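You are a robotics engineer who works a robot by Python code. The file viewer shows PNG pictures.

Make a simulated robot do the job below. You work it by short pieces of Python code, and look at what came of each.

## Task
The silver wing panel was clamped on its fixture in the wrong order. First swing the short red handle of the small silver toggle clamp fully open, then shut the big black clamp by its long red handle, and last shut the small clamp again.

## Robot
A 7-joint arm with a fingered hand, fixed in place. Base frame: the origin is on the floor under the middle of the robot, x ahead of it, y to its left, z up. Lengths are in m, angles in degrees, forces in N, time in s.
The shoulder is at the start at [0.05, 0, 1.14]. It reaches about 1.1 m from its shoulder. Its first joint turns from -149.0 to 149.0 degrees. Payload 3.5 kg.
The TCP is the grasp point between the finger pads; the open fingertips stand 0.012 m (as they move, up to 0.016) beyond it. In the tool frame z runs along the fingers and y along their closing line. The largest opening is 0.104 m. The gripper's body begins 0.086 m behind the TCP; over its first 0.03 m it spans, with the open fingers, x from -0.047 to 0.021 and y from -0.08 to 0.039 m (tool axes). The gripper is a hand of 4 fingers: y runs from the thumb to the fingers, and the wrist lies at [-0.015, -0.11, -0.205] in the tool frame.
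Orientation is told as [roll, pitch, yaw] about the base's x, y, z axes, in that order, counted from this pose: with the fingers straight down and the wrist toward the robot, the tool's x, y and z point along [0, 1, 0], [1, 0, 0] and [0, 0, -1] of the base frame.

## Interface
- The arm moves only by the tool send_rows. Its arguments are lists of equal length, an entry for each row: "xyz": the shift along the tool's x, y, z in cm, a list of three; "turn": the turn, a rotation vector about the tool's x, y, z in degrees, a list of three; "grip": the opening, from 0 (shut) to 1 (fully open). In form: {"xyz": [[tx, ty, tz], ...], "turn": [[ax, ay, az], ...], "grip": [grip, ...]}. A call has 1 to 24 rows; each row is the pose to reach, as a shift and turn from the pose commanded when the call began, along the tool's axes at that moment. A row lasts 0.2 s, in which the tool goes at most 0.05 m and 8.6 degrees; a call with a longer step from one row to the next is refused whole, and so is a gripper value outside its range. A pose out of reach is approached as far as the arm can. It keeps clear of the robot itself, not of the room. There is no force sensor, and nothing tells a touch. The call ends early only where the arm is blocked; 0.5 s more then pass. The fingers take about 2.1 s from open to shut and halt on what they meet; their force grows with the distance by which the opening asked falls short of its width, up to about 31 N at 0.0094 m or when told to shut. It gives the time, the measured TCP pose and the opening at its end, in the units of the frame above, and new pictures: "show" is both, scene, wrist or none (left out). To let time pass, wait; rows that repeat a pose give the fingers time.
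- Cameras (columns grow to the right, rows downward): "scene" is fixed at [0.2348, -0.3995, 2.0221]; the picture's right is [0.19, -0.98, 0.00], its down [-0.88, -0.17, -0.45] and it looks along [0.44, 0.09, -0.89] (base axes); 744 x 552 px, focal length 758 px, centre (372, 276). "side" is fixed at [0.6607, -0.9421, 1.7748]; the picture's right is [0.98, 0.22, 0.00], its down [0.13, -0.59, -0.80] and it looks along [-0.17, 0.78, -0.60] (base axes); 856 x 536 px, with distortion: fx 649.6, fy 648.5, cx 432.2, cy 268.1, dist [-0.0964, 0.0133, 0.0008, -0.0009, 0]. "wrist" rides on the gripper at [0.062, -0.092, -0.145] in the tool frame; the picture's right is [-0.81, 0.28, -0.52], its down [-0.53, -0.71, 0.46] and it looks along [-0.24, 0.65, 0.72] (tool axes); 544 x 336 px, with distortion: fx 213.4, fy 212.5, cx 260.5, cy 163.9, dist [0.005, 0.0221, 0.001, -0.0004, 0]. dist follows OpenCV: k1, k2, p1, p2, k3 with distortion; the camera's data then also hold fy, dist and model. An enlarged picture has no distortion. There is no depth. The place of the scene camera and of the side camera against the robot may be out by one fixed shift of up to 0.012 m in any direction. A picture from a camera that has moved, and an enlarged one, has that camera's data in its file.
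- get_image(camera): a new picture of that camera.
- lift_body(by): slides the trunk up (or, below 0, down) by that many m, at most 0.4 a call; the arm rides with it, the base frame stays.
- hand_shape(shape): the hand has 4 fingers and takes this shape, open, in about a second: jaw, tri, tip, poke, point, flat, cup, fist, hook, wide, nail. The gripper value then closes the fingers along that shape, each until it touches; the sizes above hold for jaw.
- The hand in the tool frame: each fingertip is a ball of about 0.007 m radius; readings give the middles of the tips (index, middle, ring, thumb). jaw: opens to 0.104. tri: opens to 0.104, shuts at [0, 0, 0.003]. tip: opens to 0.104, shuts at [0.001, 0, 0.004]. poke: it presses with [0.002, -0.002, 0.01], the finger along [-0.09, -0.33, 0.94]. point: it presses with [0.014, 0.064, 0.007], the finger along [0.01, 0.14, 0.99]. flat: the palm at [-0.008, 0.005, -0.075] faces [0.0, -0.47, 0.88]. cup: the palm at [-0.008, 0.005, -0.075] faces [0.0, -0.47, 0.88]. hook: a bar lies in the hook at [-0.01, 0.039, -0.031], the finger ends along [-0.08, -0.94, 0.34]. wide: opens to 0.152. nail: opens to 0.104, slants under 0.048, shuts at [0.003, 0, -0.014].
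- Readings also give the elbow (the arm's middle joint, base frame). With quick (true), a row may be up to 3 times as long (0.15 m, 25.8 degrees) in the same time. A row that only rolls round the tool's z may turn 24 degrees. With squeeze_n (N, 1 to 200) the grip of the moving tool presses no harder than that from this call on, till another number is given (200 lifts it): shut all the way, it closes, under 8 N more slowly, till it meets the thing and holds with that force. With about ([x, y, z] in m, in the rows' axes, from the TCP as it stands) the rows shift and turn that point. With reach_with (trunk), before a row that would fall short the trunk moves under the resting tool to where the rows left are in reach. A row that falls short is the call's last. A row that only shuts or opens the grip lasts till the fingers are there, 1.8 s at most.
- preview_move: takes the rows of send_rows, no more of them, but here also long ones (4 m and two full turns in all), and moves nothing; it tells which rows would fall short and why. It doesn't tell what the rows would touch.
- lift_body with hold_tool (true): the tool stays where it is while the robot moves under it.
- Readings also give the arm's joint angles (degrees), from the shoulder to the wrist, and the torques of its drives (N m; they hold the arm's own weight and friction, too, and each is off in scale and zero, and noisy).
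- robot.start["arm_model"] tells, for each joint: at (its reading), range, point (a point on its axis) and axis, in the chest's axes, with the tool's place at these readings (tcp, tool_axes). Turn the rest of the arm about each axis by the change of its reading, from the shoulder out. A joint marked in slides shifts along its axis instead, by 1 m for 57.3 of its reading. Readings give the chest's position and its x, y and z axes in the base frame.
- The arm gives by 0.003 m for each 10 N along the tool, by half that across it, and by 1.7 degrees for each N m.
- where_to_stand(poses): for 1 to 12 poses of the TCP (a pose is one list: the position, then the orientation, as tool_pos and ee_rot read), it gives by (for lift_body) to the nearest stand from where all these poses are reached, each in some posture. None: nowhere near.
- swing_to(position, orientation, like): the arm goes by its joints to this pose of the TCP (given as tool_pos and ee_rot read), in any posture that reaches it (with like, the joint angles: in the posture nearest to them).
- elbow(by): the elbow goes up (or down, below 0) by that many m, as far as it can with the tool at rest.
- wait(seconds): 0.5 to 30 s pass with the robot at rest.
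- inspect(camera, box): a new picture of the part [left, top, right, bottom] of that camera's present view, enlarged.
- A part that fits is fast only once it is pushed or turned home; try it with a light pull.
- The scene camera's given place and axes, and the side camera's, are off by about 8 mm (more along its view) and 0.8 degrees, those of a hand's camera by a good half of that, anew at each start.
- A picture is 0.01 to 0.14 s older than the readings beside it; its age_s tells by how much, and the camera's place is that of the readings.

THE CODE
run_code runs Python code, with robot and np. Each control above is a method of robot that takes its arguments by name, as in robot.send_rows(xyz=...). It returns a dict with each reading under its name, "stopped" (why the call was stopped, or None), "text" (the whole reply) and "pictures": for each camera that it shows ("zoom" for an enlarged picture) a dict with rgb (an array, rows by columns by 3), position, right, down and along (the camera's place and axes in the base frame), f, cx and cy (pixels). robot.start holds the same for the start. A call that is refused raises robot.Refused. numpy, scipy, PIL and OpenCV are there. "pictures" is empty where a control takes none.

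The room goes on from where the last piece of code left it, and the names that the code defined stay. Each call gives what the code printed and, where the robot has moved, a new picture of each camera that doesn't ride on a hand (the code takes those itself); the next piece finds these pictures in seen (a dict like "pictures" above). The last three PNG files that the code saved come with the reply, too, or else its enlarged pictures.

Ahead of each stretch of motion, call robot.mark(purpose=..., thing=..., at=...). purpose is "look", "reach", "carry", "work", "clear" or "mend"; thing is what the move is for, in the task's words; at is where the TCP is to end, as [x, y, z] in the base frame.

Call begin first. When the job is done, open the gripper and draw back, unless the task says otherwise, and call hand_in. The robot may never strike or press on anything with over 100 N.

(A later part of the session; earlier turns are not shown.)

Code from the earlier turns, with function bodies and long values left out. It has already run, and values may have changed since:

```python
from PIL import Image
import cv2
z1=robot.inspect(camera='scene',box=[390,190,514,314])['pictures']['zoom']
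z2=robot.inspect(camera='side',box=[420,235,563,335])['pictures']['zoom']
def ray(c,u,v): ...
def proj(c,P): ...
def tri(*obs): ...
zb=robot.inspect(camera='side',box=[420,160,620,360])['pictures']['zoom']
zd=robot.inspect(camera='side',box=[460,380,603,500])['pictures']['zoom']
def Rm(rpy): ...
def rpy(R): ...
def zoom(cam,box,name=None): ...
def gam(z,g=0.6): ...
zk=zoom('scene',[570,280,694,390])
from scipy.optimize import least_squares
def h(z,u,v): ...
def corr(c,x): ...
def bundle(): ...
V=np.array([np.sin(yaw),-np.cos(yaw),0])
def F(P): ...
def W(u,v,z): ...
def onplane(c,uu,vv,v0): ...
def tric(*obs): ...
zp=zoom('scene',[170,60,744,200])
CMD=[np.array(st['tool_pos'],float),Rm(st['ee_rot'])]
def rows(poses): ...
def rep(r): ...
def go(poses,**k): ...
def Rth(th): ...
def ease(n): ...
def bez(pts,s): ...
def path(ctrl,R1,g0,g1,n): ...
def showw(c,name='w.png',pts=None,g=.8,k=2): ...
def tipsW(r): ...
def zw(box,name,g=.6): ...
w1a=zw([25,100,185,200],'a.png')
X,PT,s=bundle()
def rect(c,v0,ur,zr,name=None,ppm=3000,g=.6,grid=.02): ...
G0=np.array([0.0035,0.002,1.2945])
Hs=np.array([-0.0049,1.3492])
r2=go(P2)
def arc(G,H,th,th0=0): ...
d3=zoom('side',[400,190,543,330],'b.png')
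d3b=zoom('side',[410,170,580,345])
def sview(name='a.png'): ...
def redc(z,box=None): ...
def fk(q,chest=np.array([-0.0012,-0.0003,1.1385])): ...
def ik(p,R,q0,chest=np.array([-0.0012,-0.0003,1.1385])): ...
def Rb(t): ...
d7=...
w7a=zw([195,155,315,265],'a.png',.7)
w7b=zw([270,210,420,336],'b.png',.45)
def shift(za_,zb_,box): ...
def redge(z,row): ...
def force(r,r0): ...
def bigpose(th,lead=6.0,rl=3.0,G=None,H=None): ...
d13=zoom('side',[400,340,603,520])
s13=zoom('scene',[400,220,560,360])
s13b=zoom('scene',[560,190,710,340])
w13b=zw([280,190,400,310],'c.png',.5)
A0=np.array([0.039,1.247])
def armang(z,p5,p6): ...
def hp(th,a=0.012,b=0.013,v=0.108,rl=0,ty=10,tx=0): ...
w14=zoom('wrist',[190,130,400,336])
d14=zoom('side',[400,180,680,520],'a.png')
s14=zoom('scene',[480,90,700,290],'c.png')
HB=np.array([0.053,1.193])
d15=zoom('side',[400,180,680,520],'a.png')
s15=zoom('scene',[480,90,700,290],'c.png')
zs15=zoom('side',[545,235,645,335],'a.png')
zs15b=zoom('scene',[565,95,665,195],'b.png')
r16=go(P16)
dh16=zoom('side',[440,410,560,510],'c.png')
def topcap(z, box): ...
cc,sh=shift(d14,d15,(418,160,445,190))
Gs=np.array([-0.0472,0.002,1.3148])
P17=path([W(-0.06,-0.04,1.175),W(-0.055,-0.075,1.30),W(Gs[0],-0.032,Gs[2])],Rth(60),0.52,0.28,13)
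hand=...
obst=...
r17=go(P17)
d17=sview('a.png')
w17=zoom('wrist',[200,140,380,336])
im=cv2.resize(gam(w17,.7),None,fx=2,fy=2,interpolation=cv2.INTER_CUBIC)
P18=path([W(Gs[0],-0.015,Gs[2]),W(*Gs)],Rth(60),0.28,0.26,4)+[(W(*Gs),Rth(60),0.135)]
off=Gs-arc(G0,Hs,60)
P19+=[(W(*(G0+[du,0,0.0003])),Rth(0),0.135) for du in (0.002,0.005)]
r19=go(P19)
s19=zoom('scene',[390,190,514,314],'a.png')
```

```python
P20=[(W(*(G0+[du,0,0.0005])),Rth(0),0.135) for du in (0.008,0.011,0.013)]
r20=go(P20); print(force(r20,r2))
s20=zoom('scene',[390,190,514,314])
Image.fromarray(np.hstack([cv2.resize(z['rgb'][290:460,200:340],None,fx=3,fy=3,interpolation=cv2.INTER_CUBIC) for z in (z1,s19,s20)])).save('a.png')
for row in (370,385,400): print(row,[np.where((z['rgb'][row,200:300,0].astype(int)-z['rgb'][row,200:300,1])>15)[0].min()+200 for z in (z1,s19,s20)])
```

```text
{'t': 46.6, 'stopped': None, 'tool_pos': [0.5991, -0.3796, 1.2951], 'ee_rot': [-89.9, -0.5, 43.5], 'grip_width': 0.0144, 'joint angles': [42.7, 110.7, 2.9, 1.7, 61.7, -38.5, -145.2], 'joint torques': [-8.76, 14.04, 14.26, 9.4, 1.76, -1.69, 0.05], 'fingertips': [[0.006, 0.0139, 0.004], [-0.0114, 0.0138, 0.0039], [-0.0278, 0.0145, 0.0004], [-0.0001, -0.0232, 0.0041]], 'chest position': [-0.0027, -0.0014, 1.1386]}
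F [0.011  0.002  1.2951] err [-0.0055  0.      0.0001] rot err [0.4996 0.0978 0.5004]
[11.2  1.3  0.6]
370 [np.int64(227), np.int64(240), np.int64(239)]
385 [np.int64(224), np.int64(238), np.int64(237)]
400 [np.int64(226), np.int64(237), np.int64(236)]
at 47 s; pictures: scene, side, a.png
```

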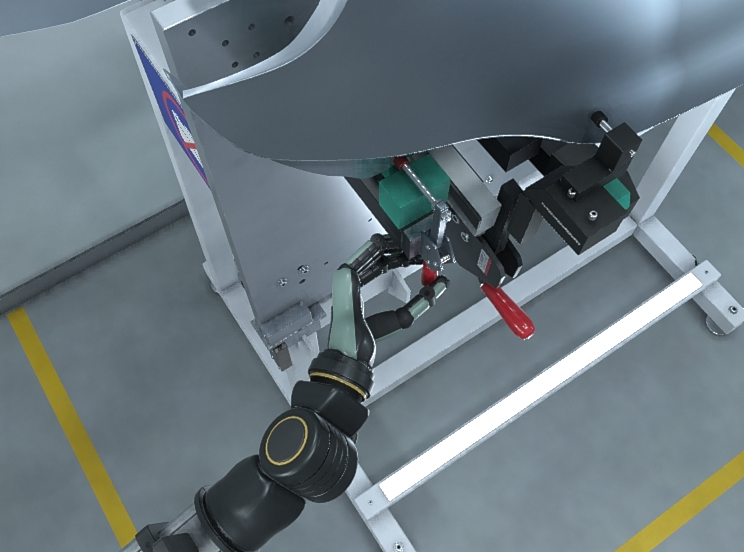

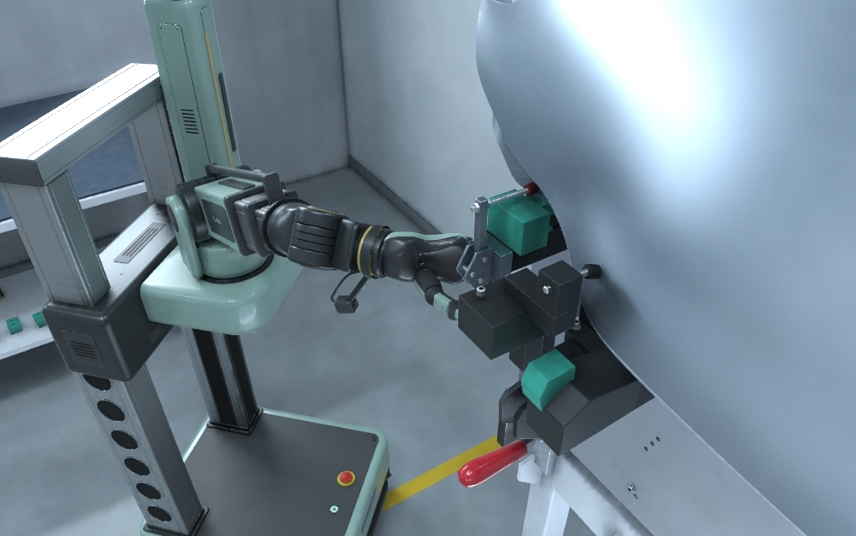

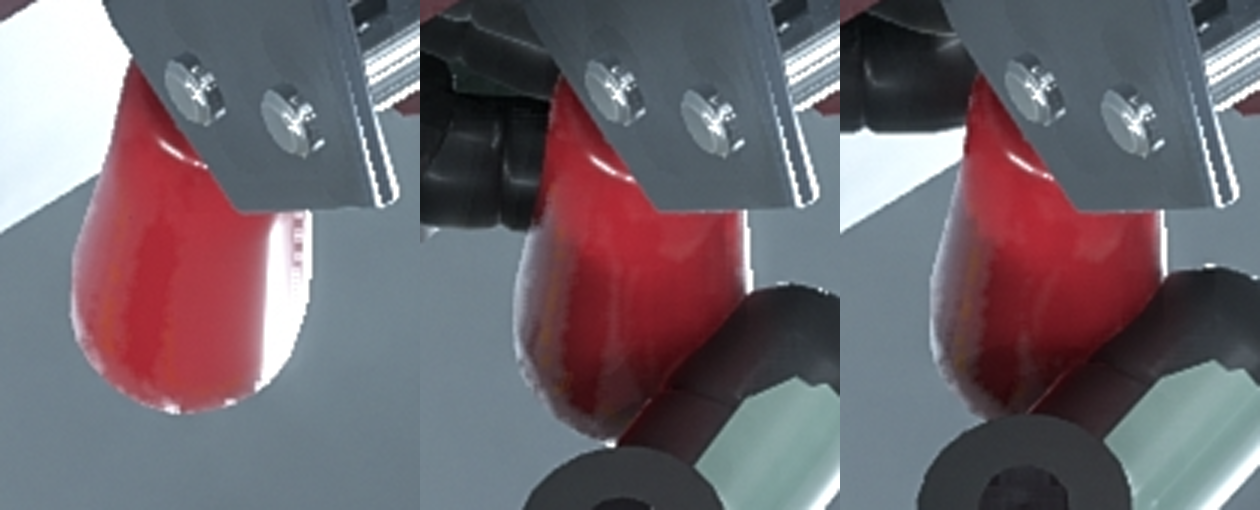

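```python
from scipy.ndimage import map_coordinates, gaussian_filter
def sil(c,ball,th,v0,prof):
    # silhouette points and image normals of a surface of revolution; prof: list of (s,r) spheres from ball toward root
    cc=corr(c,X); ax=-Rth(th)[:,0]; B=W(ball[0],v0,ball[1]); o=cc['position']; out=[]
    S=np.array([p[0] for p in prof]); Rr=np.array([p[1] for p in prof])
    for s_ in np.linspace(S[0]+0.002,S[-1],40):
        C=B+s_*ax; r_=np.interp(s_,S,Rr); dr=(np.interp(s_+.001,S,Rr)-np.interp(s_-.001,S,Rr))/.002
        d=(C-o)/np.linalg.norm(C-o); n=np.cross(d,ax); n/=np.linalg.norm(n); e=np.cross(n,d); 
        k=np.clip(-dr/(e@ax),-.9,.9)
        for sg in (1,-1):
            m=sg*n*np.sqrt(1-k*k)+k*e; out.append((C+r_*m,m))
    d=(B-o)/np.linalg.norm(B-o); n=np.cross(d,ax); n/=np.linalg.norm(n); e=np.cross(n,d); e*=np.sign(e@ax)
    for a in np.linspace(-80,80,25):
        m=-e*np.cos(np.radians(a))+n*np.sin(np.radians(a)); out.append((B+Rr[0]*m,m))
    P=np.array([o_[0] for o_ in out]); M=np.array([o_[1] for o_ in out])
    p=proj(cc,P); q=proj(cc,P+0.001*M)-p; sc=np.linalg.norm(q,axis=1)
    return p,q/sc[:,None],sc
def edges(c,p,n,rng):
    im=gaussian_filter(c['rgb'].astype(float),(0.8,0.8,0)); t=np.arange(-rng,rng+.01,.25)
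    pts=p[:,None]+t[None,:,None]*n[:,None]
    vals=np.stack([map_coordinates(im[...,k],[pts[...,1],pts[...,0]],order=1,mode='nearest') for k in range(3)],-1)
    red=vals[...,0]-(vals[...,1]+vals[...,2])/2
    g=np.linalg.norm(np.gradient(vals,axis=1),axis=2)
    i=g.argmax(1); ok=(red[:,0]>15)&(red[:,-1]<3)&(i>1)&(i<len(t)-2)&(vals[:,-1].mean(1)>55)
    return p+t[i][:,None]*n,ok
sF=zoom('scene',[470,265,570,355])
profS=np.array([0,0.01,0.02,0.035,0.05,0.062])
views=[('open',zd),('open',z1),('r13',d13),('r13',s13),('r14',d14),('r15',dh16),('r15',sF),('open',w1a),('open',w7a)]
par={'open':[0.0385,1.070,22.6],'r13':[-0.0125,1.086,48],'r14':[-0.064,1.151,85],'r15':[-0.069,1.169,93]}
rr=np.array([0.0142,0.0142,0.0135,0.012,0.0108,0.0105]); v0=0.1
names=list(par)
def unpack(x): return {n:x[3*i:3*i+3] for i,n in enumerate(names)},x[12:18],x[18]
x=np.r_[np.ravel([par[n] for n in names]),rr,v0]
views=views[:7]
for it,rng in enumerate((10,8,6,5,5,5)):
    pr,rr_,v_=unpack(x); E=[]
    for n,c in views:
        p,nn,sc=sil(c,pr[n][:2],pr[n][2],v_,list(zip(profS,rr_))); e,ok=edges(c,p,nn,max(3,rng*sc.mean()/4)); E.append((e,ok))
    def res(x):
        pr,rr_,v_=unpack(x); out=[]
        for (n,c),(e,ok) in zip(views,E):
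            p,nn,sc=sil(c,pr[n][:2],pr[n][2],v_,list(zip(profS,rr_))); out+=list((((e-p)*nn).sum(1)/sc)[ok]/0.15)
        return np.array(out)
    s_=least_squares(res,x,loss='cauchy',x_scale=np.r_[[.001,.001,1]*4,[.001]*7],max_nfev=15); x=s_.x
print(unpack(x),[int(ok.sum()) for e,ok in E],np.median(np.abs(s_.fun))*.15)
tiles=[]
pr,rr_,v_=unpack(x)
for (n,c),(e,ok) in zip(views,E):
    p,nn,sc=sil(c,pr[n][:2],pr[n][2],v_,list(zip(profS,rr_))); im=c['rgb'].copy()
    l,t=np.maximum(p.min(0).astype(int)-15,0); r_,b=p.max(0).astype(int)+15; k=380/max(r_-l,b-t)
    im=cv2.resize(im[t:b,l:r_],None,fx=k,fy=k,interpolation=cv2.INTER_CUBIC); T=np.zeros((390,390,3),np.uint8); T[:im.shape[0],:im.shape[1]]=im
    for q,o_ in zip(p,ok): cv2.circle(T,(int((q[0]-l+.5)*k),int((q[1]-t+.5)*k)),1,(0,255,0) if o_ else (0,0,255),-1)
    tiles.append(T)
tiles.append(tiles[0]*0)
Image.fromarray(np.vstack([np.hstack(tiles[:4]),np.hstack(tiles[4:])])).save('a.png')
```

```text
({'open': array([ 0.0347,  1.071 , 22.4793]), 'r13': array([-0.0123,  1.0864, 43.9274]), 'r14': array([-0.0651,  1.1466, 81.8127]), 'r15': array([-0.0732,  1.1743, 94.7844])}, array([0.0121, 0.0133, 0.0126, 0.0115, 0.0104, 0.0103]), np.float64(0.09808558332349725)) [84, 79, 27, 6, 57, 6, 102] 0.12305205375156751
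at 47 s; pictures: a.png
```

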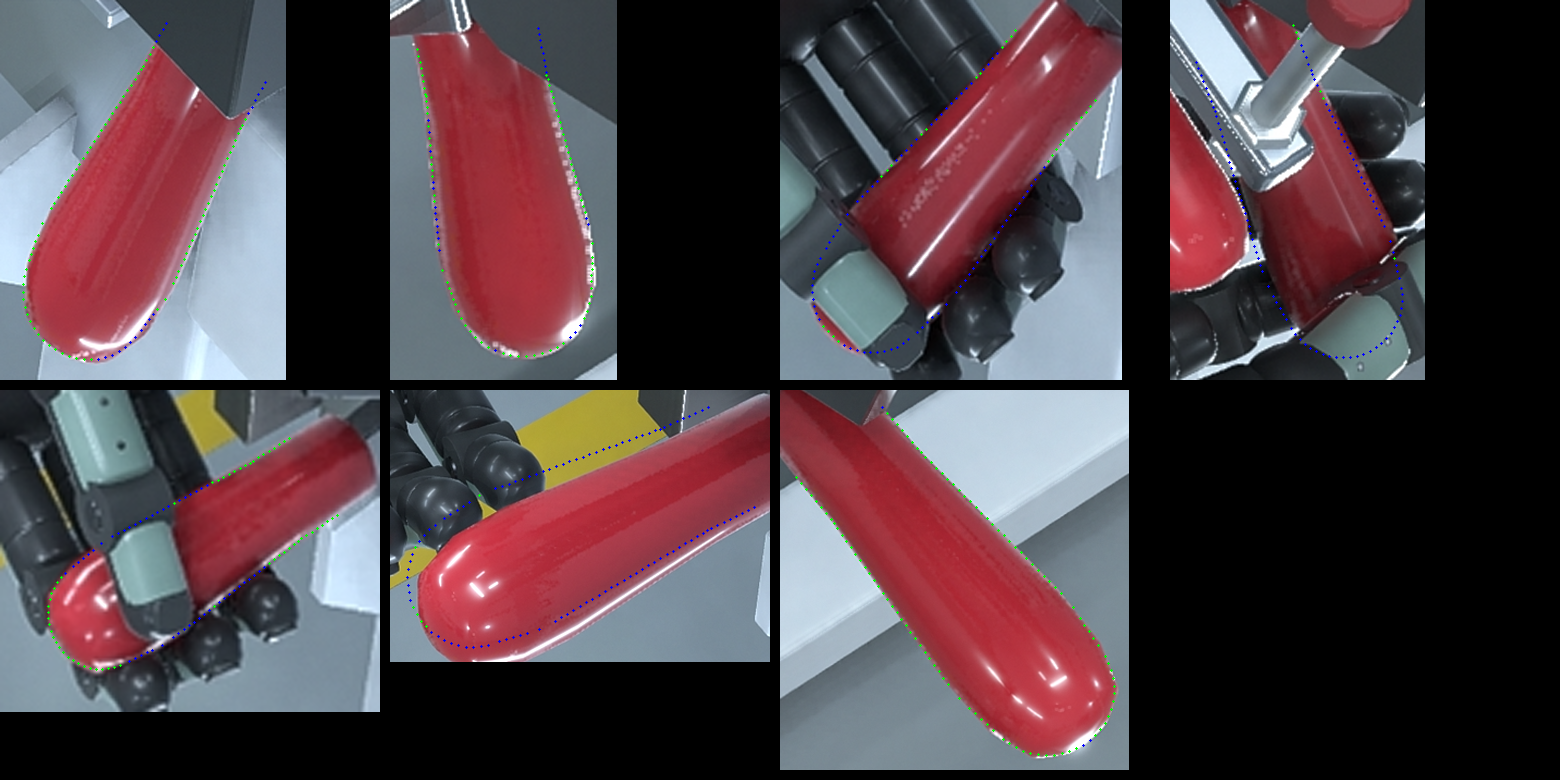

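```python
def edges2(c,p,n,rng):
    im=gaussian_filter(c['rgb'].astype(float),(0.7,0.7,0)); t=np.arange(-rng,rng+.01,.25)
    pts=p[:,None]+t[None,:,None]*n[:,None]
    vals=np.stack([map_coordinates(im[...,k],[pts[...,1],pts[...,0]],order=1,mode='nearest') for k in range(3)],-1)
    red=vals[...,0]-(vals[...,1]+vals[...,2])/2
    g=np.linalg.norm(np.gradient(vals,axis=1),axis=2); idx=np.zeros(len(p),int); ok=np.zeros(len(p),bool)
    for j in range(len(p)):
        m=np.where(red[j]>8)[0]
        if len(m)==0 or m[-1]>len(t)-6: continue
        a,b=max(m[-1]-8,0),min(m[-1]+12,len(t)); idx[j]=a+g[j,a:b].argmax(); ok[j]=red[j,0]>8 and vals[j,min(idx[j]+10,len(t)-1)].mean()>60
    return p+t[idx][:,None]*n,ok
views=[('open',zd),('open',z1),('r13',d13),('r14',d14),('r15',dh16),('r15',d15),('r15',sF)]
def unpack(x):
    H=x[0:2]; b0=np.array([x[2],0,x[3]]); pr={}
    for n,d in zip(('open','r13','r14','r15'),(0,x[5],x[6],x[7])):
        b=arc(b0,H,d); pr[n]=np.array([b[0],b[2],x[4]+d])
    return pr,x[8:14],x[14]
x=np.r_[0.053,1.193,0.036,1.069,22.6,25,62.5,71,[0.013,0.0135,0.0128,0.0116,0.0105,0.0103],0.1]
for it,rng in enumerate((4,3,2,1.5,1.2,1.2)):
    pr,rr_,v_=unpack(x); E=[]
    for n,c in views:
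        p,nn,sc=sil(c,pr[n][:2],pr[n][2],v_,list(zip(profS,rr_))); E.append(edges2(c,p,nn,max(4,rng*sc.mean())))
    def res(x):
        pr,rr_,v_=unpack(x); out=[]
        for (n,c),(e,ok) in zip(views,E):
            p,nn,sc=sil(c,pr[n][:2],pr[n][2],v_,list(zip(profS,rr_))); out+=list((((e-p)*nn).sum(1)/sc)[ok]/(0.15*rng))
        return np.array(out)
    s_=least_squares(res,x,loss='soft_l1',x_scale=np.r_[[.001]*4,[1]*4,[.001]*7],max_nfev=12); x=s_.x
print(x,unpack(x),[int(ok.sum()) for e,ok in E],np.median(np.abs(s_.fun))*.18)
def tilesheet(views,E,pr,rr_,v_,profS):
    tiles=[]
    for (n,c),(e,ok) in zip(views,E):
        p,nn,sc=sil(c,pr[n][:2],pr[n][2],v_,list(zip(profS,rr_))); im=c['rgb'].copy()
        l,t=np.maximum(p.min(0).astype(int)-15,0); r_,b=p.max(0).astype(int)+15; k=380/max(r_-l,b-t)
        im=cv2.resize(im[t:b,l:r_],None,fx=k,fy=k,interpolation=cv2.INTER_CUBIC); T=np.zeros((390,390,3),np.uint8); T[:im.shape[0],:im.shape[1]]=im
        for q,o_ in zip(p,ok): cv2.circle(T,(int((q[0]-l+.5)*k),int((q[1]-t+.5)*k)),1,(0,255,0) if o_ else (0,0,255),-1)
        tiles.append(T)
    while len(tiles)<8: tiles.append(tiles[0]*0)
    Image.fromarray(np.vstack([np.hstack(tiles[:4]),np.hstack(tiles[4:])])).save('a.png')
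tilesheet(views,E,*unpack(x),profS)
xb=x.copy()
```

```text
[ 0.0503  1.1952  0.0353  1.0715 21.9642 23.3991 60.7828 72.9776  0.0125
  0.0133  0.0128  0.0115  0.0103  0.0099  0.0983] ({'open': array([ 0.0353,  1.0715, 21.9642]), 'r13': array([-0.0126,  1.0877, 45.3633]), 'r14': array([-0.065 ,  1.1479, 82.747 ]), 'r15': array([-0.0723,  1.1733, 94.9417])}, array([0.0125, 0.0133, 0.0128, 0.0115, 0.0103, 0.0099]), np.float64(0.09828958198408803)) [91, 84, 33, 53, 15, 36, 102] 0.23394637978210442
at 47 s; pictures: a.png
```

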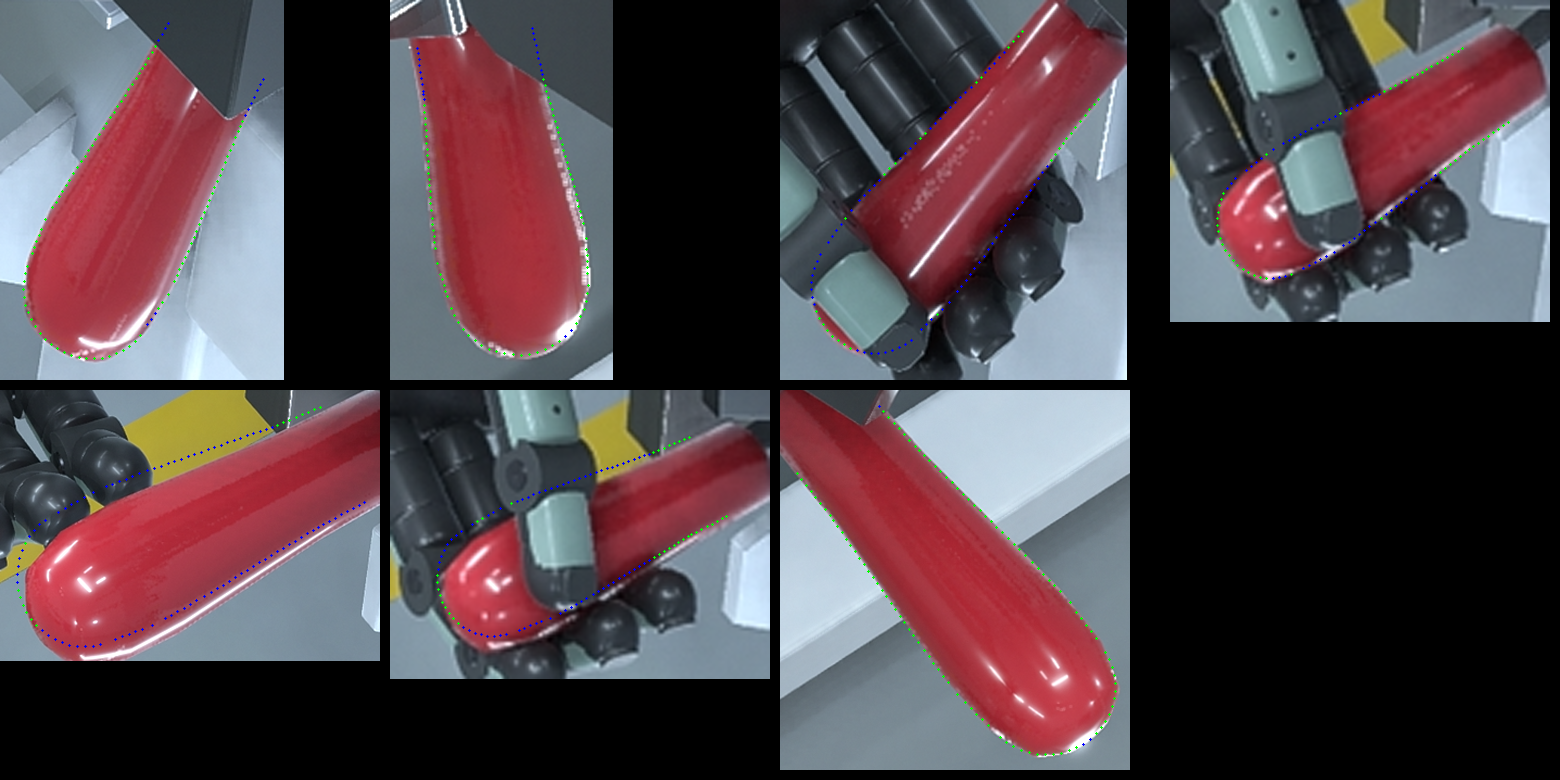

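```python
def fitH(views,order,x0,profS,v0,rngs=(3,2.5,2,1.5,1.2,1.2),prior=None):
    k=len(order)-1
    def unp(x):
        H=x[0:2]; b0=np.array([x[2],0,x[3]]); pr={}
        for n,d in zip(order,np.r_[0,x[5:5+k]]):
            b=arc(b0,H,d); pr[n]=np.array([b[0],b[2],x[4]+d])
        return pr,x[5+k:],v0
    x=np.array(x0,float)
    for rng in rngs:
        pr,rr_,v_=unp(x); E=[]
        for n,c in views:
            p,nn,sc=sil(c,pr[n][:2],pr[n][2],v_,list(zip(profS,rr_))); E.append(edges2(c,p,nn,max(4,rng*sc.mean())))
        def res(x):
            pr,rr_,v_=unp(x); out=[]
            for (n,c),(e,ok) in zip(views,E):
                p,nn,sc=sil(c,pr[n][:2],pr[n][2],v_,list(zip(profS,rr_))); out+=list((((e-p)*nn).sum(1)/sc)[ok]/(0.15*rng))
            return np.array(out)
        s_=least_squares(res,x,loss='soft_l1',x_scale=np.r_[[.001]*4,[1]*(k+1),[.001]*len(profS)],max_nfev=12); x=s_.x
    print(x,[int(ok.sum()) for e,ok in E],np.median(np.abs(s_.fun))*.18)
    tilesheet(views,E,*unp(x),profS); return x
xb=fitH([('open',zd),('r13',d13),('r14',d14),('r15',dh16),('r15',d15)],('open','r13','r14','r15'),np.r_[0.051,1.196,0.036,1.0745,22,23.4,60.8,69.5,[0.0125,0.0133,0.0128,0.0115,0.0103,0.0099]],profS,0.1)
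for d in xb[5:8]: print(d,57.05*(1-(1-d/xb[7])**2))
```

```text
[ 0.0494  1.1986  0.0334  1.0743 20.9644 22.9332 59.7965 69.1034  0.0123
  0.0135  0.0127  0.0115  0.0102  0.01  ] [93, 29, 55, 66, 44] 0.2015291912255966
22.93315320686941 31.582790927206627
59.79650273572383 56.01517114798327
69.10342318016323 57.05
at 47 s; pictures: a.png
```

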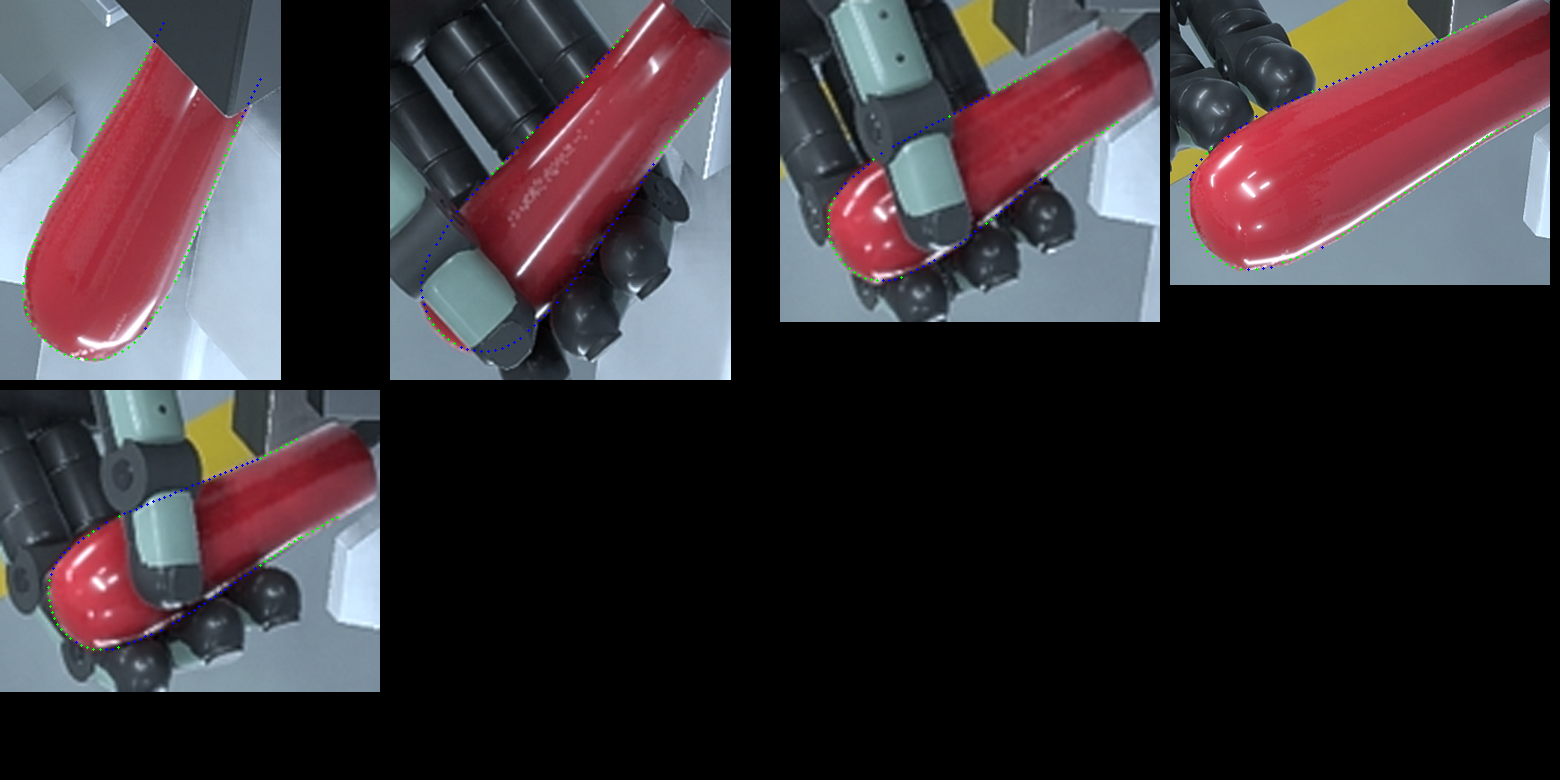

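```python
profs=np.array([0,0.007,0.014,0.021,0.028])
xs=fitH([('shut',z2),('shut',zb),('r3',d3b),('open',d7),('open',d17)],('shut','r3','open'),np.r_[-0.0049,1.3492,0.0033,1.2895,-0.7,29,59,[0.0092,0.0092,0.0087,0.008,0.0076]],profs,0.0,rngs=(2.5,2,1.5,1.2,1.2))
As=np.array([-0.001,1.374])
for z,n in ((zb,'shut'),(d3b,'r3'),(d7,'open')):
    print(n,redc(z))
for z,p in ((zb,(346,119)),):
    pass
def ang(z,p): 
    f=onplane(z,*p,0.0); d=f[[0,2]]-As; return f,np.degrees(np.arctan2(-d[0],d[1])),np.linalg.norm(d)
print(ang(zb,(321,107)),ang(d3,(370,92)))
print(ang(d3b,redc(d3b)[0][1]),ang(d7,redc(d7)[0][1]),ang(zb,(456,79)))
```

```text
[-0.0048  1.3488  0.0029  1.2901 -0.329  31.1535 59.3157  0.0091  0.0091
  0.0083  0.0077  0.0074] [105, 105, 23, 105, 63] 0.1698655928854568
shut [(np.int32(3016), array([315.3, 394. ]))]
r3 [(np.int32(935), array([463.3,  22.8])), (np.int32(4402), array([327.8, 429.3]))]
open [(np.int32(1531), array([262.9, 194.5])), (np.int32(5848), array([341.1, 423.3]))]
(array([-0.0029,  0.    ,  1.4418]), np.float64(1.6019844529482645), np.float64(0.06778225128150525)) (array([-0.0306,  0.    ,  1.434 ]), np.float64(26.270638929656144), np.float64(0.06692358058943844))
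(array([0.0275, 0.    , 1.4576]), np.float64(-18.84639047592505), np.float64(0.08837255754001871)) (array([-0.0701, -0.    ,  1.4253]), np.float64(53.423166588190895), np.float64(0.08603264220800584)) (array([0.0605, 0.    , 1.4347]), np.float64(-45.344846588196006), np.float64(0.08639123285186098))
at 47 s; pictures: a.png
```

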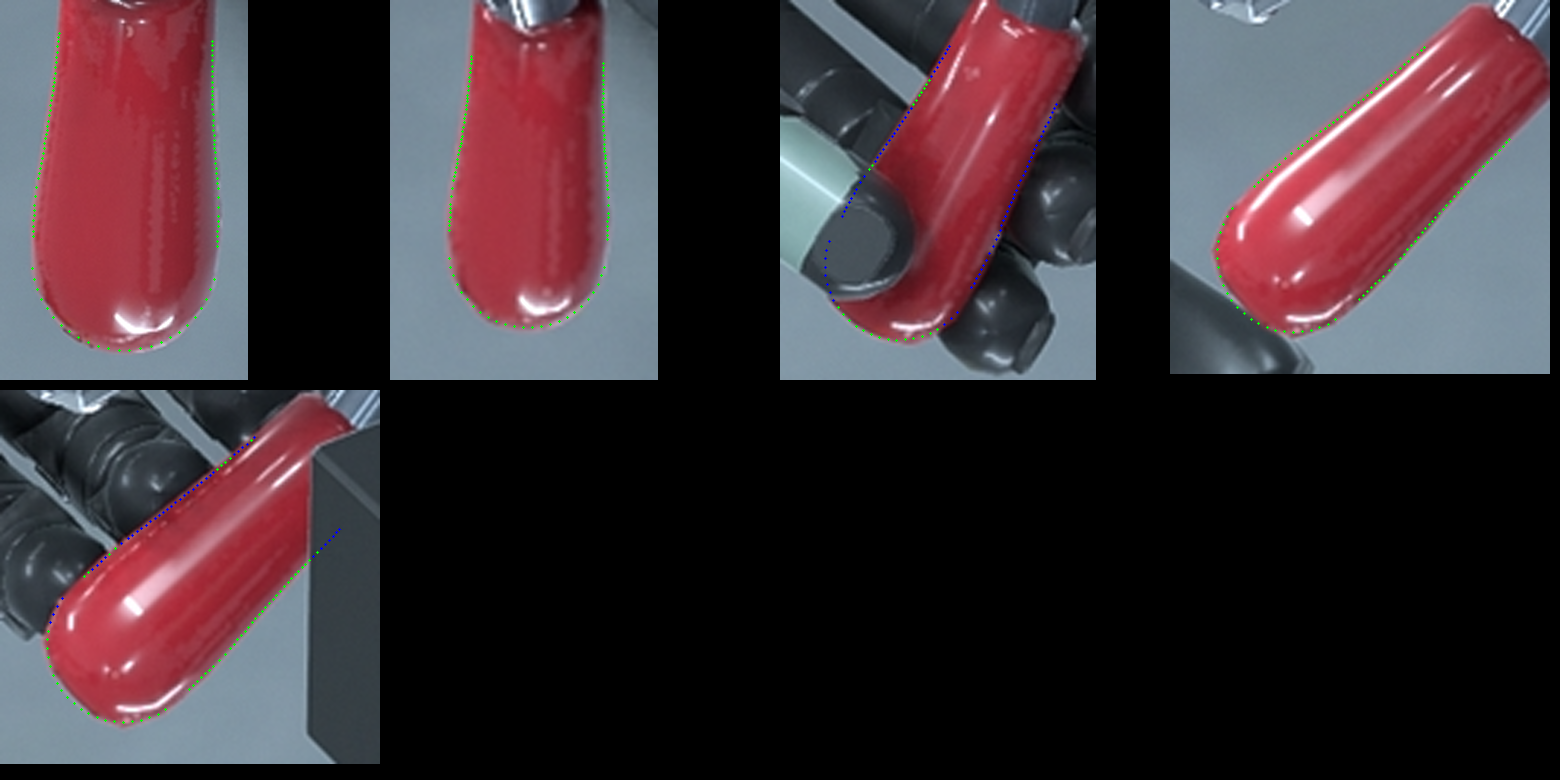

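```python
wq=zoom('wrist',[0,130,230,336])
A1=rect(wq,0.1,(-0.1,0.12),(1.13,1.29),ppm=5000,g=.6,grid=.01)
Image.fromarray(A1).save('a.png')
Image.fromarray(cv2.resize(gam(wq,.6),None,fx=2,fy=2,interpolation=cv2.INTER_CUBIC)).save('b.png')
```

```text
at 47 s; pictures: a.png, b.png
```

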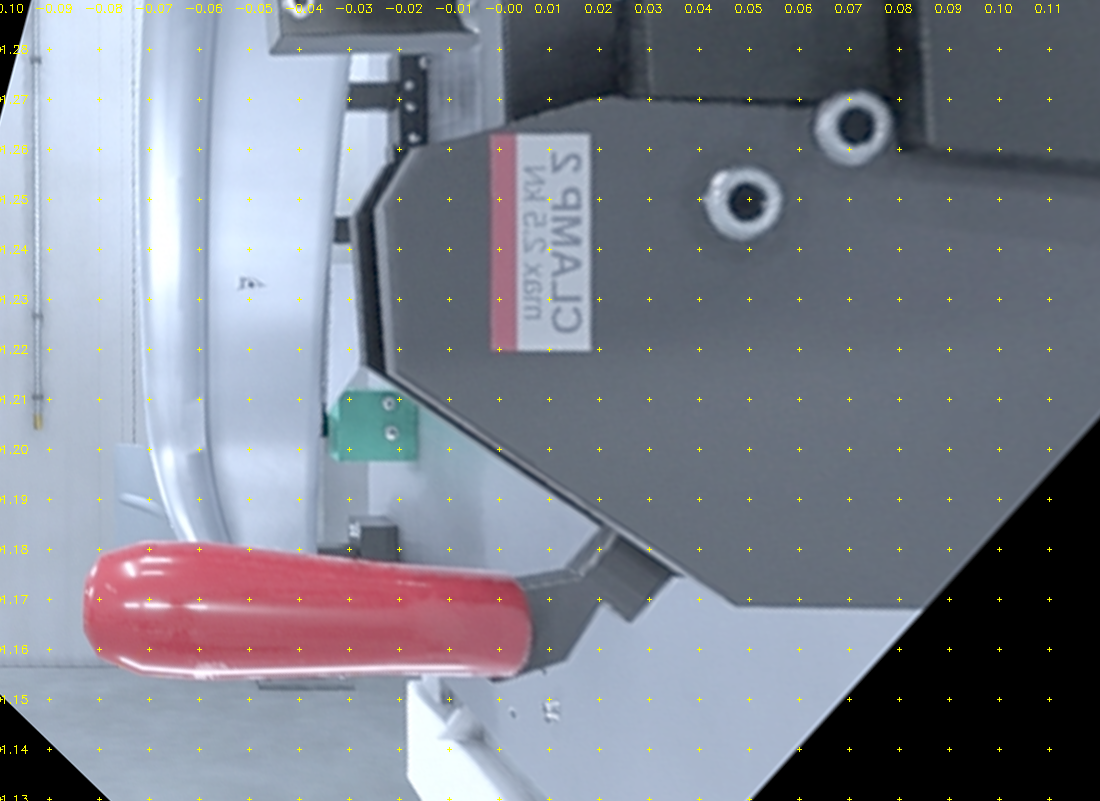

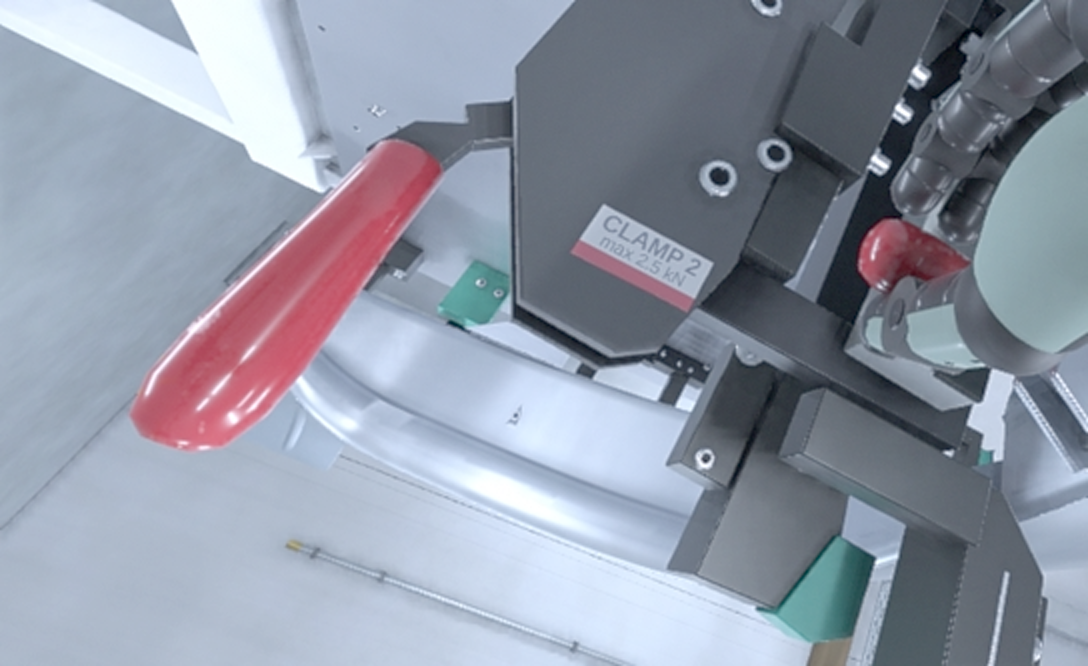

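```python
w20=zoom('wrist',[200,140,340,280])
P21=[(W(*(G0+[du,0,0.0005])),Rth(0),0.135) for du in (0.007,0.001)]
r21=go(P21); print(force(r21,r2))
s21=zoom('scene',[390,190,514,314])
Image.fromarray(np.hstack([cv2.resize(z['rgb'][290:460,200:340],None,fx=3,fy=3,interpolation=cv2.INTER_CUBIC) for z in (z1,s19,s20,s21)])).save('a.png')
for z in (s19,s20,s21): print('bar',shift(z1,z,(290,40,370,150)),'root',shift(s20,z,(246,328,275,356)))
```

```text
{'t': 47.6, 'stopped': None, 'tool_pos': [0.595, -0.3871, 1.2948], 'ee_rot': [-89.9, -0.3, 43.6], 'grip_width': 0.0133, 'joint angles': [44.1, 110.7, 2.9, 1.8, 63.1, -39.8, -146.3], 'joint torques': [-7.09, 14.35, 8.45, 4.26, 1.35, -1.5, 0.15], 'fingertips': [[0.006, 0.0139, 0.004], [-0.0114, 0.0138, 0.0039], [-0.0278, 0.0145, 0.0004], [-0.0003, -0.0112, 0.002]], 'chest position': [-0.0008, -0.0016, 1.1385]}
F [0.0028 0.0046 1.2948] err [-0.0017  0.0026 -0.0002] rot err [0.3997 0.099  0.3003]
[ 7.5 -3.9 -0.2]
bar (0.984, array([0.18, 0.25])) root (0.984, array([0.51, 0.8 ]))
bar (0.985, array([0.01, 0.06])) root (0.999, array([0.02, 0.03]))
bar (0.987, array([-0.02,  0.01])) root (0.918, array([-2.39, -3.64]))
at 48 s; pictures: scene, side, a.png
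```

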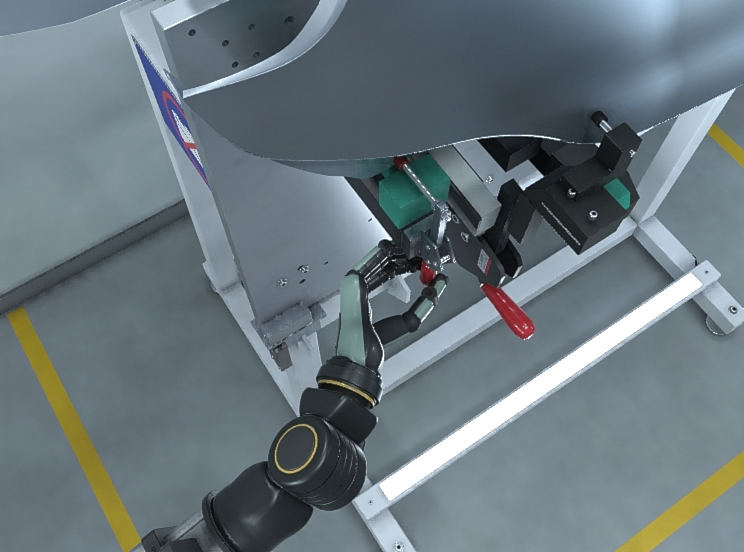

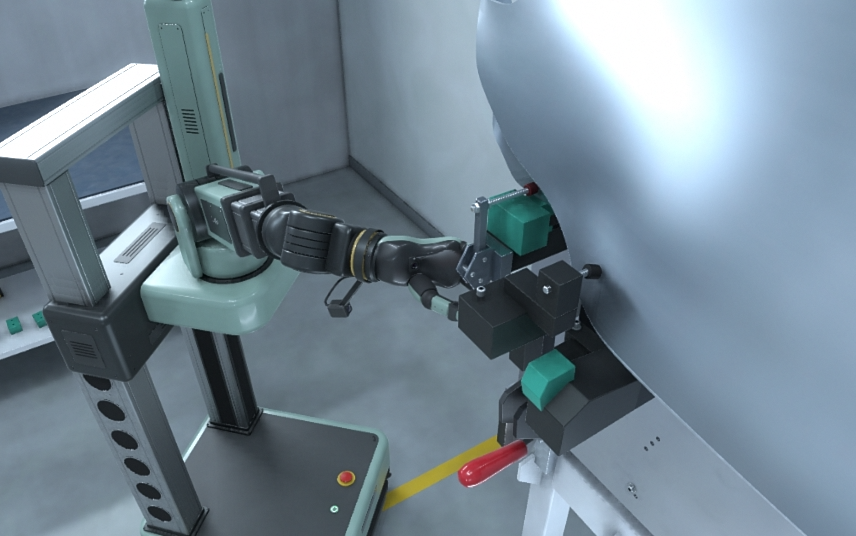

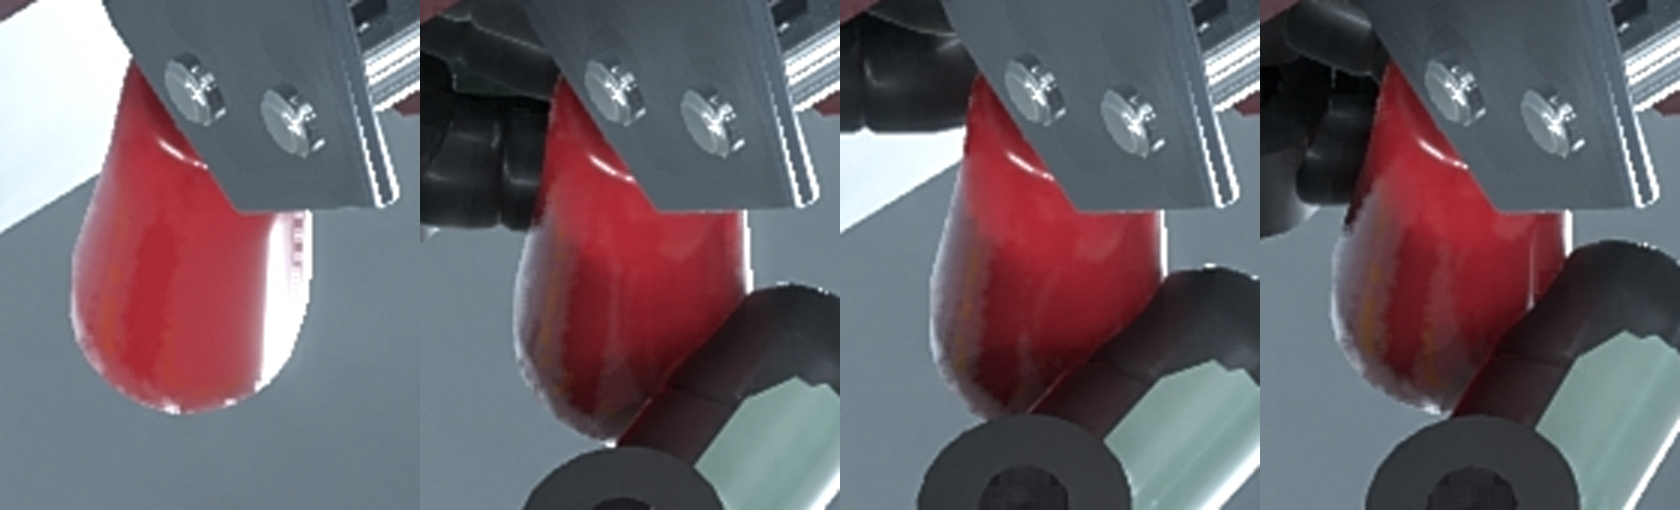

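```python
wf=zoom('wrist',[60,130,150,230]); Image.fromarray(cv2.resize(gam(wf,.5),None,fx=2,fy=2,interpolation=cv2.INTER_CUBIC)).save('a.png')
Image.fromarray(cv2.resize(gam(w14,.5),None,fx=2,fy=2,interpolation=cv2.INTER_CUBIC)).save('b.png')
def lang(c,p,q,rng=3,v0=0.1):
    p=np.array(p)/2-.25; q=np.array(q)/2-.25; d=(q-p)/np.linalg.norm(q-p); n=np.array([-d[1],d[0]])
    im=gaussian_filter(gam(c,.6).astype(float).mean(2),0.7); t=np.arange(-rng,rng+.01,.1)
    base=p+np.linspace(0,1,40)[:,None]*(q-p); pts=base[:,None]+t[None,:,None]*n
    vals=map_coordinates(im,[pts[...,1],pts[...,0]],order=3,mode='nearest'); g=np.gradient(vals,axis=1); sg=np.sign(g.mean(0)[np.abs(g.mean(0)).argmax()])
    e=base+t[(g*sg).argmax(1)][:,None]*n
    f=np.array([onplane(c,*a,v0)[[0,2]] for a in e]); vx,vy,_,_=cv2.fitLine((f*1000).astype(np.float32),cv2.DIST_L1,0,.01,.01).ravel()
    a=np.degrees(np.arctan2(vx,vy)); return round((a+90)%180-90,2)
print('open w7b lever',lang(w7b,(276,266),(305,352)),lang(w7b,(346,238),(362,270)),'plate',lang(w7b,(263,440),(260,650)))
print('open w1a lever',lang(w1a,(712,378),(748,432)),lang(w1a,(782,338),(802,368)),'plate',lang(w1a,(731,510),(729,655)), 'bottom',lang(w1a,(820,357),(980,172)))
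print('r13 lever',lang(w13b,(632,276),(678,360)),'plate',lang(w13b,(635,415),(598,655)))
```

```text
open w7b lever -28.53 -31.65 plate -55.8
open w1a lever -27.95 -28.84 plate -55.73 bottom -89.23
r13 lever -4.62 plate -56.01
at 48 s; pictures: a.png, b.png
```

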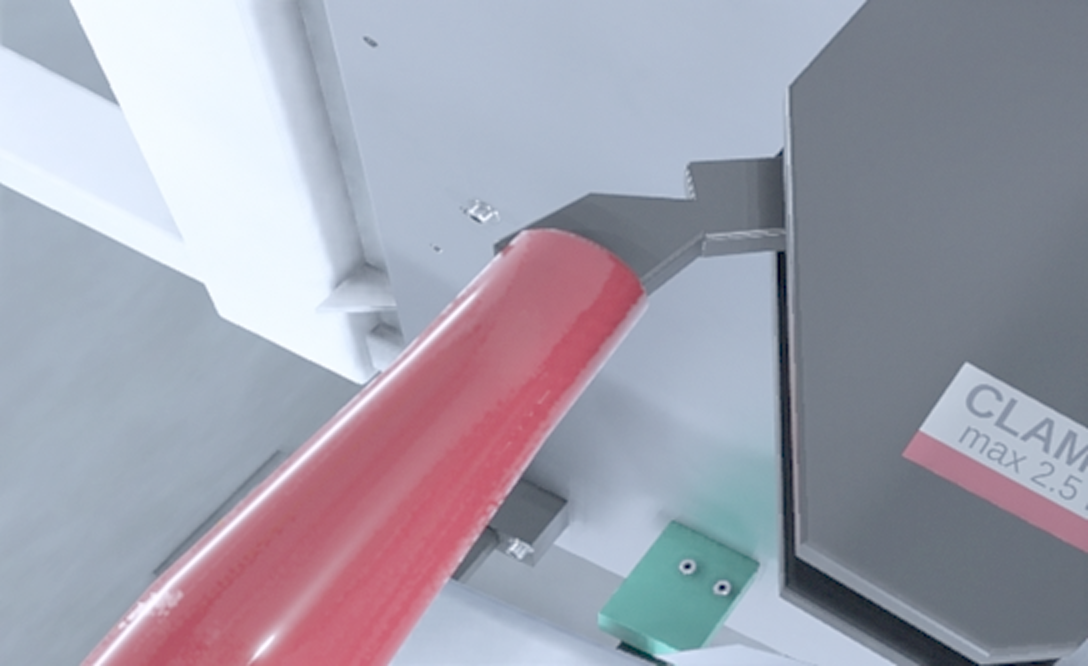

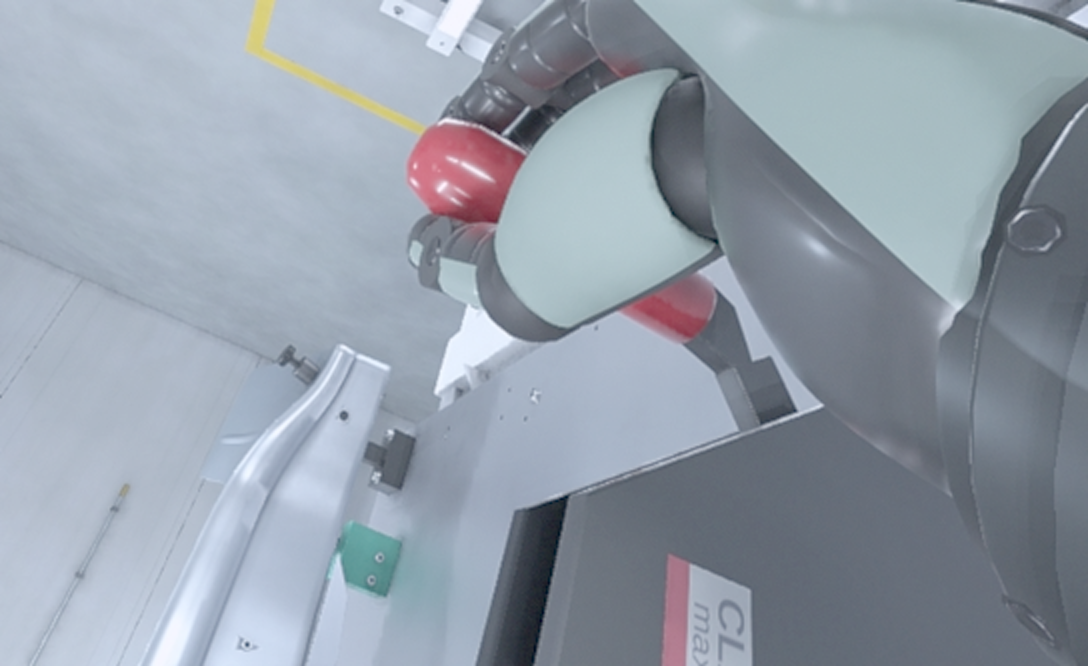

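```python
print('final lever',lang(wf,(708,255),(772,252),2),lang(wf,(696,162),(770,157),2),'plate',lang(wf,(776,265),(781,520),2))
print('r14 lever',lang(w14,(718,380),(738,426),2),lang(w14,(774,362),(794,406),2),'plate',lang(w14,(575,492),(735,434),1.5))
# arm angles from the scene pictures, corner b5 and b6, sub-pixel
print(armang(zk,(617,319),(531,375)),armang(s13b,(542,160),(476,204)),armang(s14,(523,147),(470,181)),armang(zs15b,(523,247),(413,313)))
print(shift(s14,s15,(440,125,520,200)) if False else '')
for box in [(365,335,405,372),(305,275,345,312)]:
    a=cv2.cvtColor(s14['rgb'],cv2.COLOR_RGB2GRAY).astype(np.float32); b=cv2.cvtColor(s15['rgb'],cv2.COLOR_RGB2GRAY).astype(np.float32)
    l,t,r_,bt=box; M=np.array([[1,0,l-5],[0,1,t-8]],np.float32)
    cc,M=cv2.findTransformECC(a[t:bt,l:r_].copy(),b,M,cv2.MOTION_TRANSLATION,(3,200,1e-7),None,3)
    c0=np.array([(l+r_)/2,(t+bt)/2]); c1=c0+M[:,2]-[l,t]; out=[]
    for z,p in ((s14,c0),(s15,c1)):
        d=onplane(z,*p,0.112)[[0,2]]-A0; out.append((np.degrees(np.arctan2(d[1],-d[0])),np.linalg.norm(d)))
    print(cc,out,out[1][0]-out[0][0])
```

```text
final lever 42.34 41.79 plate -55.55
r14 lever 33.46 32.52 plate -55.3
[(np.float64(-0.0), np.float64(0.0001)), (np.float64(0.0), np.float64(-0.0))] [(np.float64(34.9), np.float64(-0.0007)), (np.float64(35.0), np.float64(0.0012))] [(np.float64(56.4), np.float64(0.0001)), (np.float64(56.2), np.float64(0.0009))] [(np.float64(57.3), np.float64(-0.0003)), (np.float64(57.2), np.float64(-0.0002))]

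0.9957908042522361 [(np.float64(56.95366477654436), np.float64(0.22006151016925174)), (np.float64(57.782160863985276), np.float64(0.21972371183043207))] 0.828496087440918
0.9971471829002071 [(np.float64(63.455859741497406), np.float64(0.20292411292894938)), (np.float64(64.31197671291875), np.float64(0.2026093834117588))] 0.8561169714213435
at 48 s; pictures: none, as the robot has not moved
```

```python
end=W(-0.11,-0.09,1.345)
robot.mark(purpose='clear',thing='short red handle of the small silver toggle clamp',at=end.tolist())
P22=[(W(*G0),Rth(0),0.24),(W(*G0)-0.002*V,Rth(0),0.33),(W(*G0)-0.010*V,Rth(0),0.38),(W(*G0)-0.022*V,Rth(0),0.42)]
c=[W(*G0)-0.022*V,W(0.003,-0.07,1.295),W(-0.04,-0.085,1.31),end]
P22+=[(bez(c,s),Rth(12*s),min(1,0.42+0.62*s)) for s in (0.11,0.23,0.36,0.5,0.63,0.75,0.86,0.95,1.0)]
pv=robot.preview_move(**rows(P22))['text']; print(pv)
if 'every row is in reach' in pv:
    r22=go(P22)
    s22=zoom('scene',[390,190,514,314],'a.png'); dh22=zoom('side',[440,410,560,510]); d22=zoom('side',[420,160,620,360],'b.png'); zs22=zoom('side',[545,235,645,335])
    print('small handle vs start',shift(z1,s22,(215,365,310,435)),'bar',shift(z1,s22,(290,40,370,150)))
    print('big handle vs just after shutting',shift(dh16,dh22,(200,335,400,420)),'head',shift(zs15,zs22,(130,130,360,440)))
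    sP=zoom('scene',[170,60,744,200]); print('panel',shift(zp,sP,(10,20,260,200)))
```

```text
every row is in reach
fingertips at the last pose, as now bent (base frame): [[0.46, -0.391, 1.336], [0.463, -0.388, 1.353], [0.463, -0.382, 1.368], [0.442, -0.405, 1.347]]
{'t': 50.9, 'stopped': None, 'tool_pos': [0.4485, -0.3969, 1.345], 'ee_rot': [-89.8, 12.0, 44.1], 'grip_width': 0.0936, 'joint angles': [60.5, 123.4, 1.7, 0.7, 59.7, -63.2, -146.1], 'joint torques': [-0.41, 11.59, 20.45, 13.26, 0.57, 0.86, -0.04], 'fingertips': [[0.0065, 0.0576, 0.0035], [-0.011, 0.0581, 0.0042], [-0.0284, 0.0589, -0.001], [0.0004, -0.058, 0.0019]], 'chest position': [-0.0001, 0.0004, 1.1391]}
F [-0.1094 -0.0901  1.345 ] err [ 0.0006 -0.0001  0.    ] rot err [-0.0978  0.1792 -0.0002]
small handle vs start (0.997, array([0.06, 0.01])) bar (0.989, array([-0.01,  0.03]))
big handle vs just after shutting (0.997, array([-0.04,  0.02])) head (0.998, array([ 0.11, -0.08]))
panel (0.997, array([0.12, 0.06]))
at 55 s; pictures: scene, side, a.png, b.png
```

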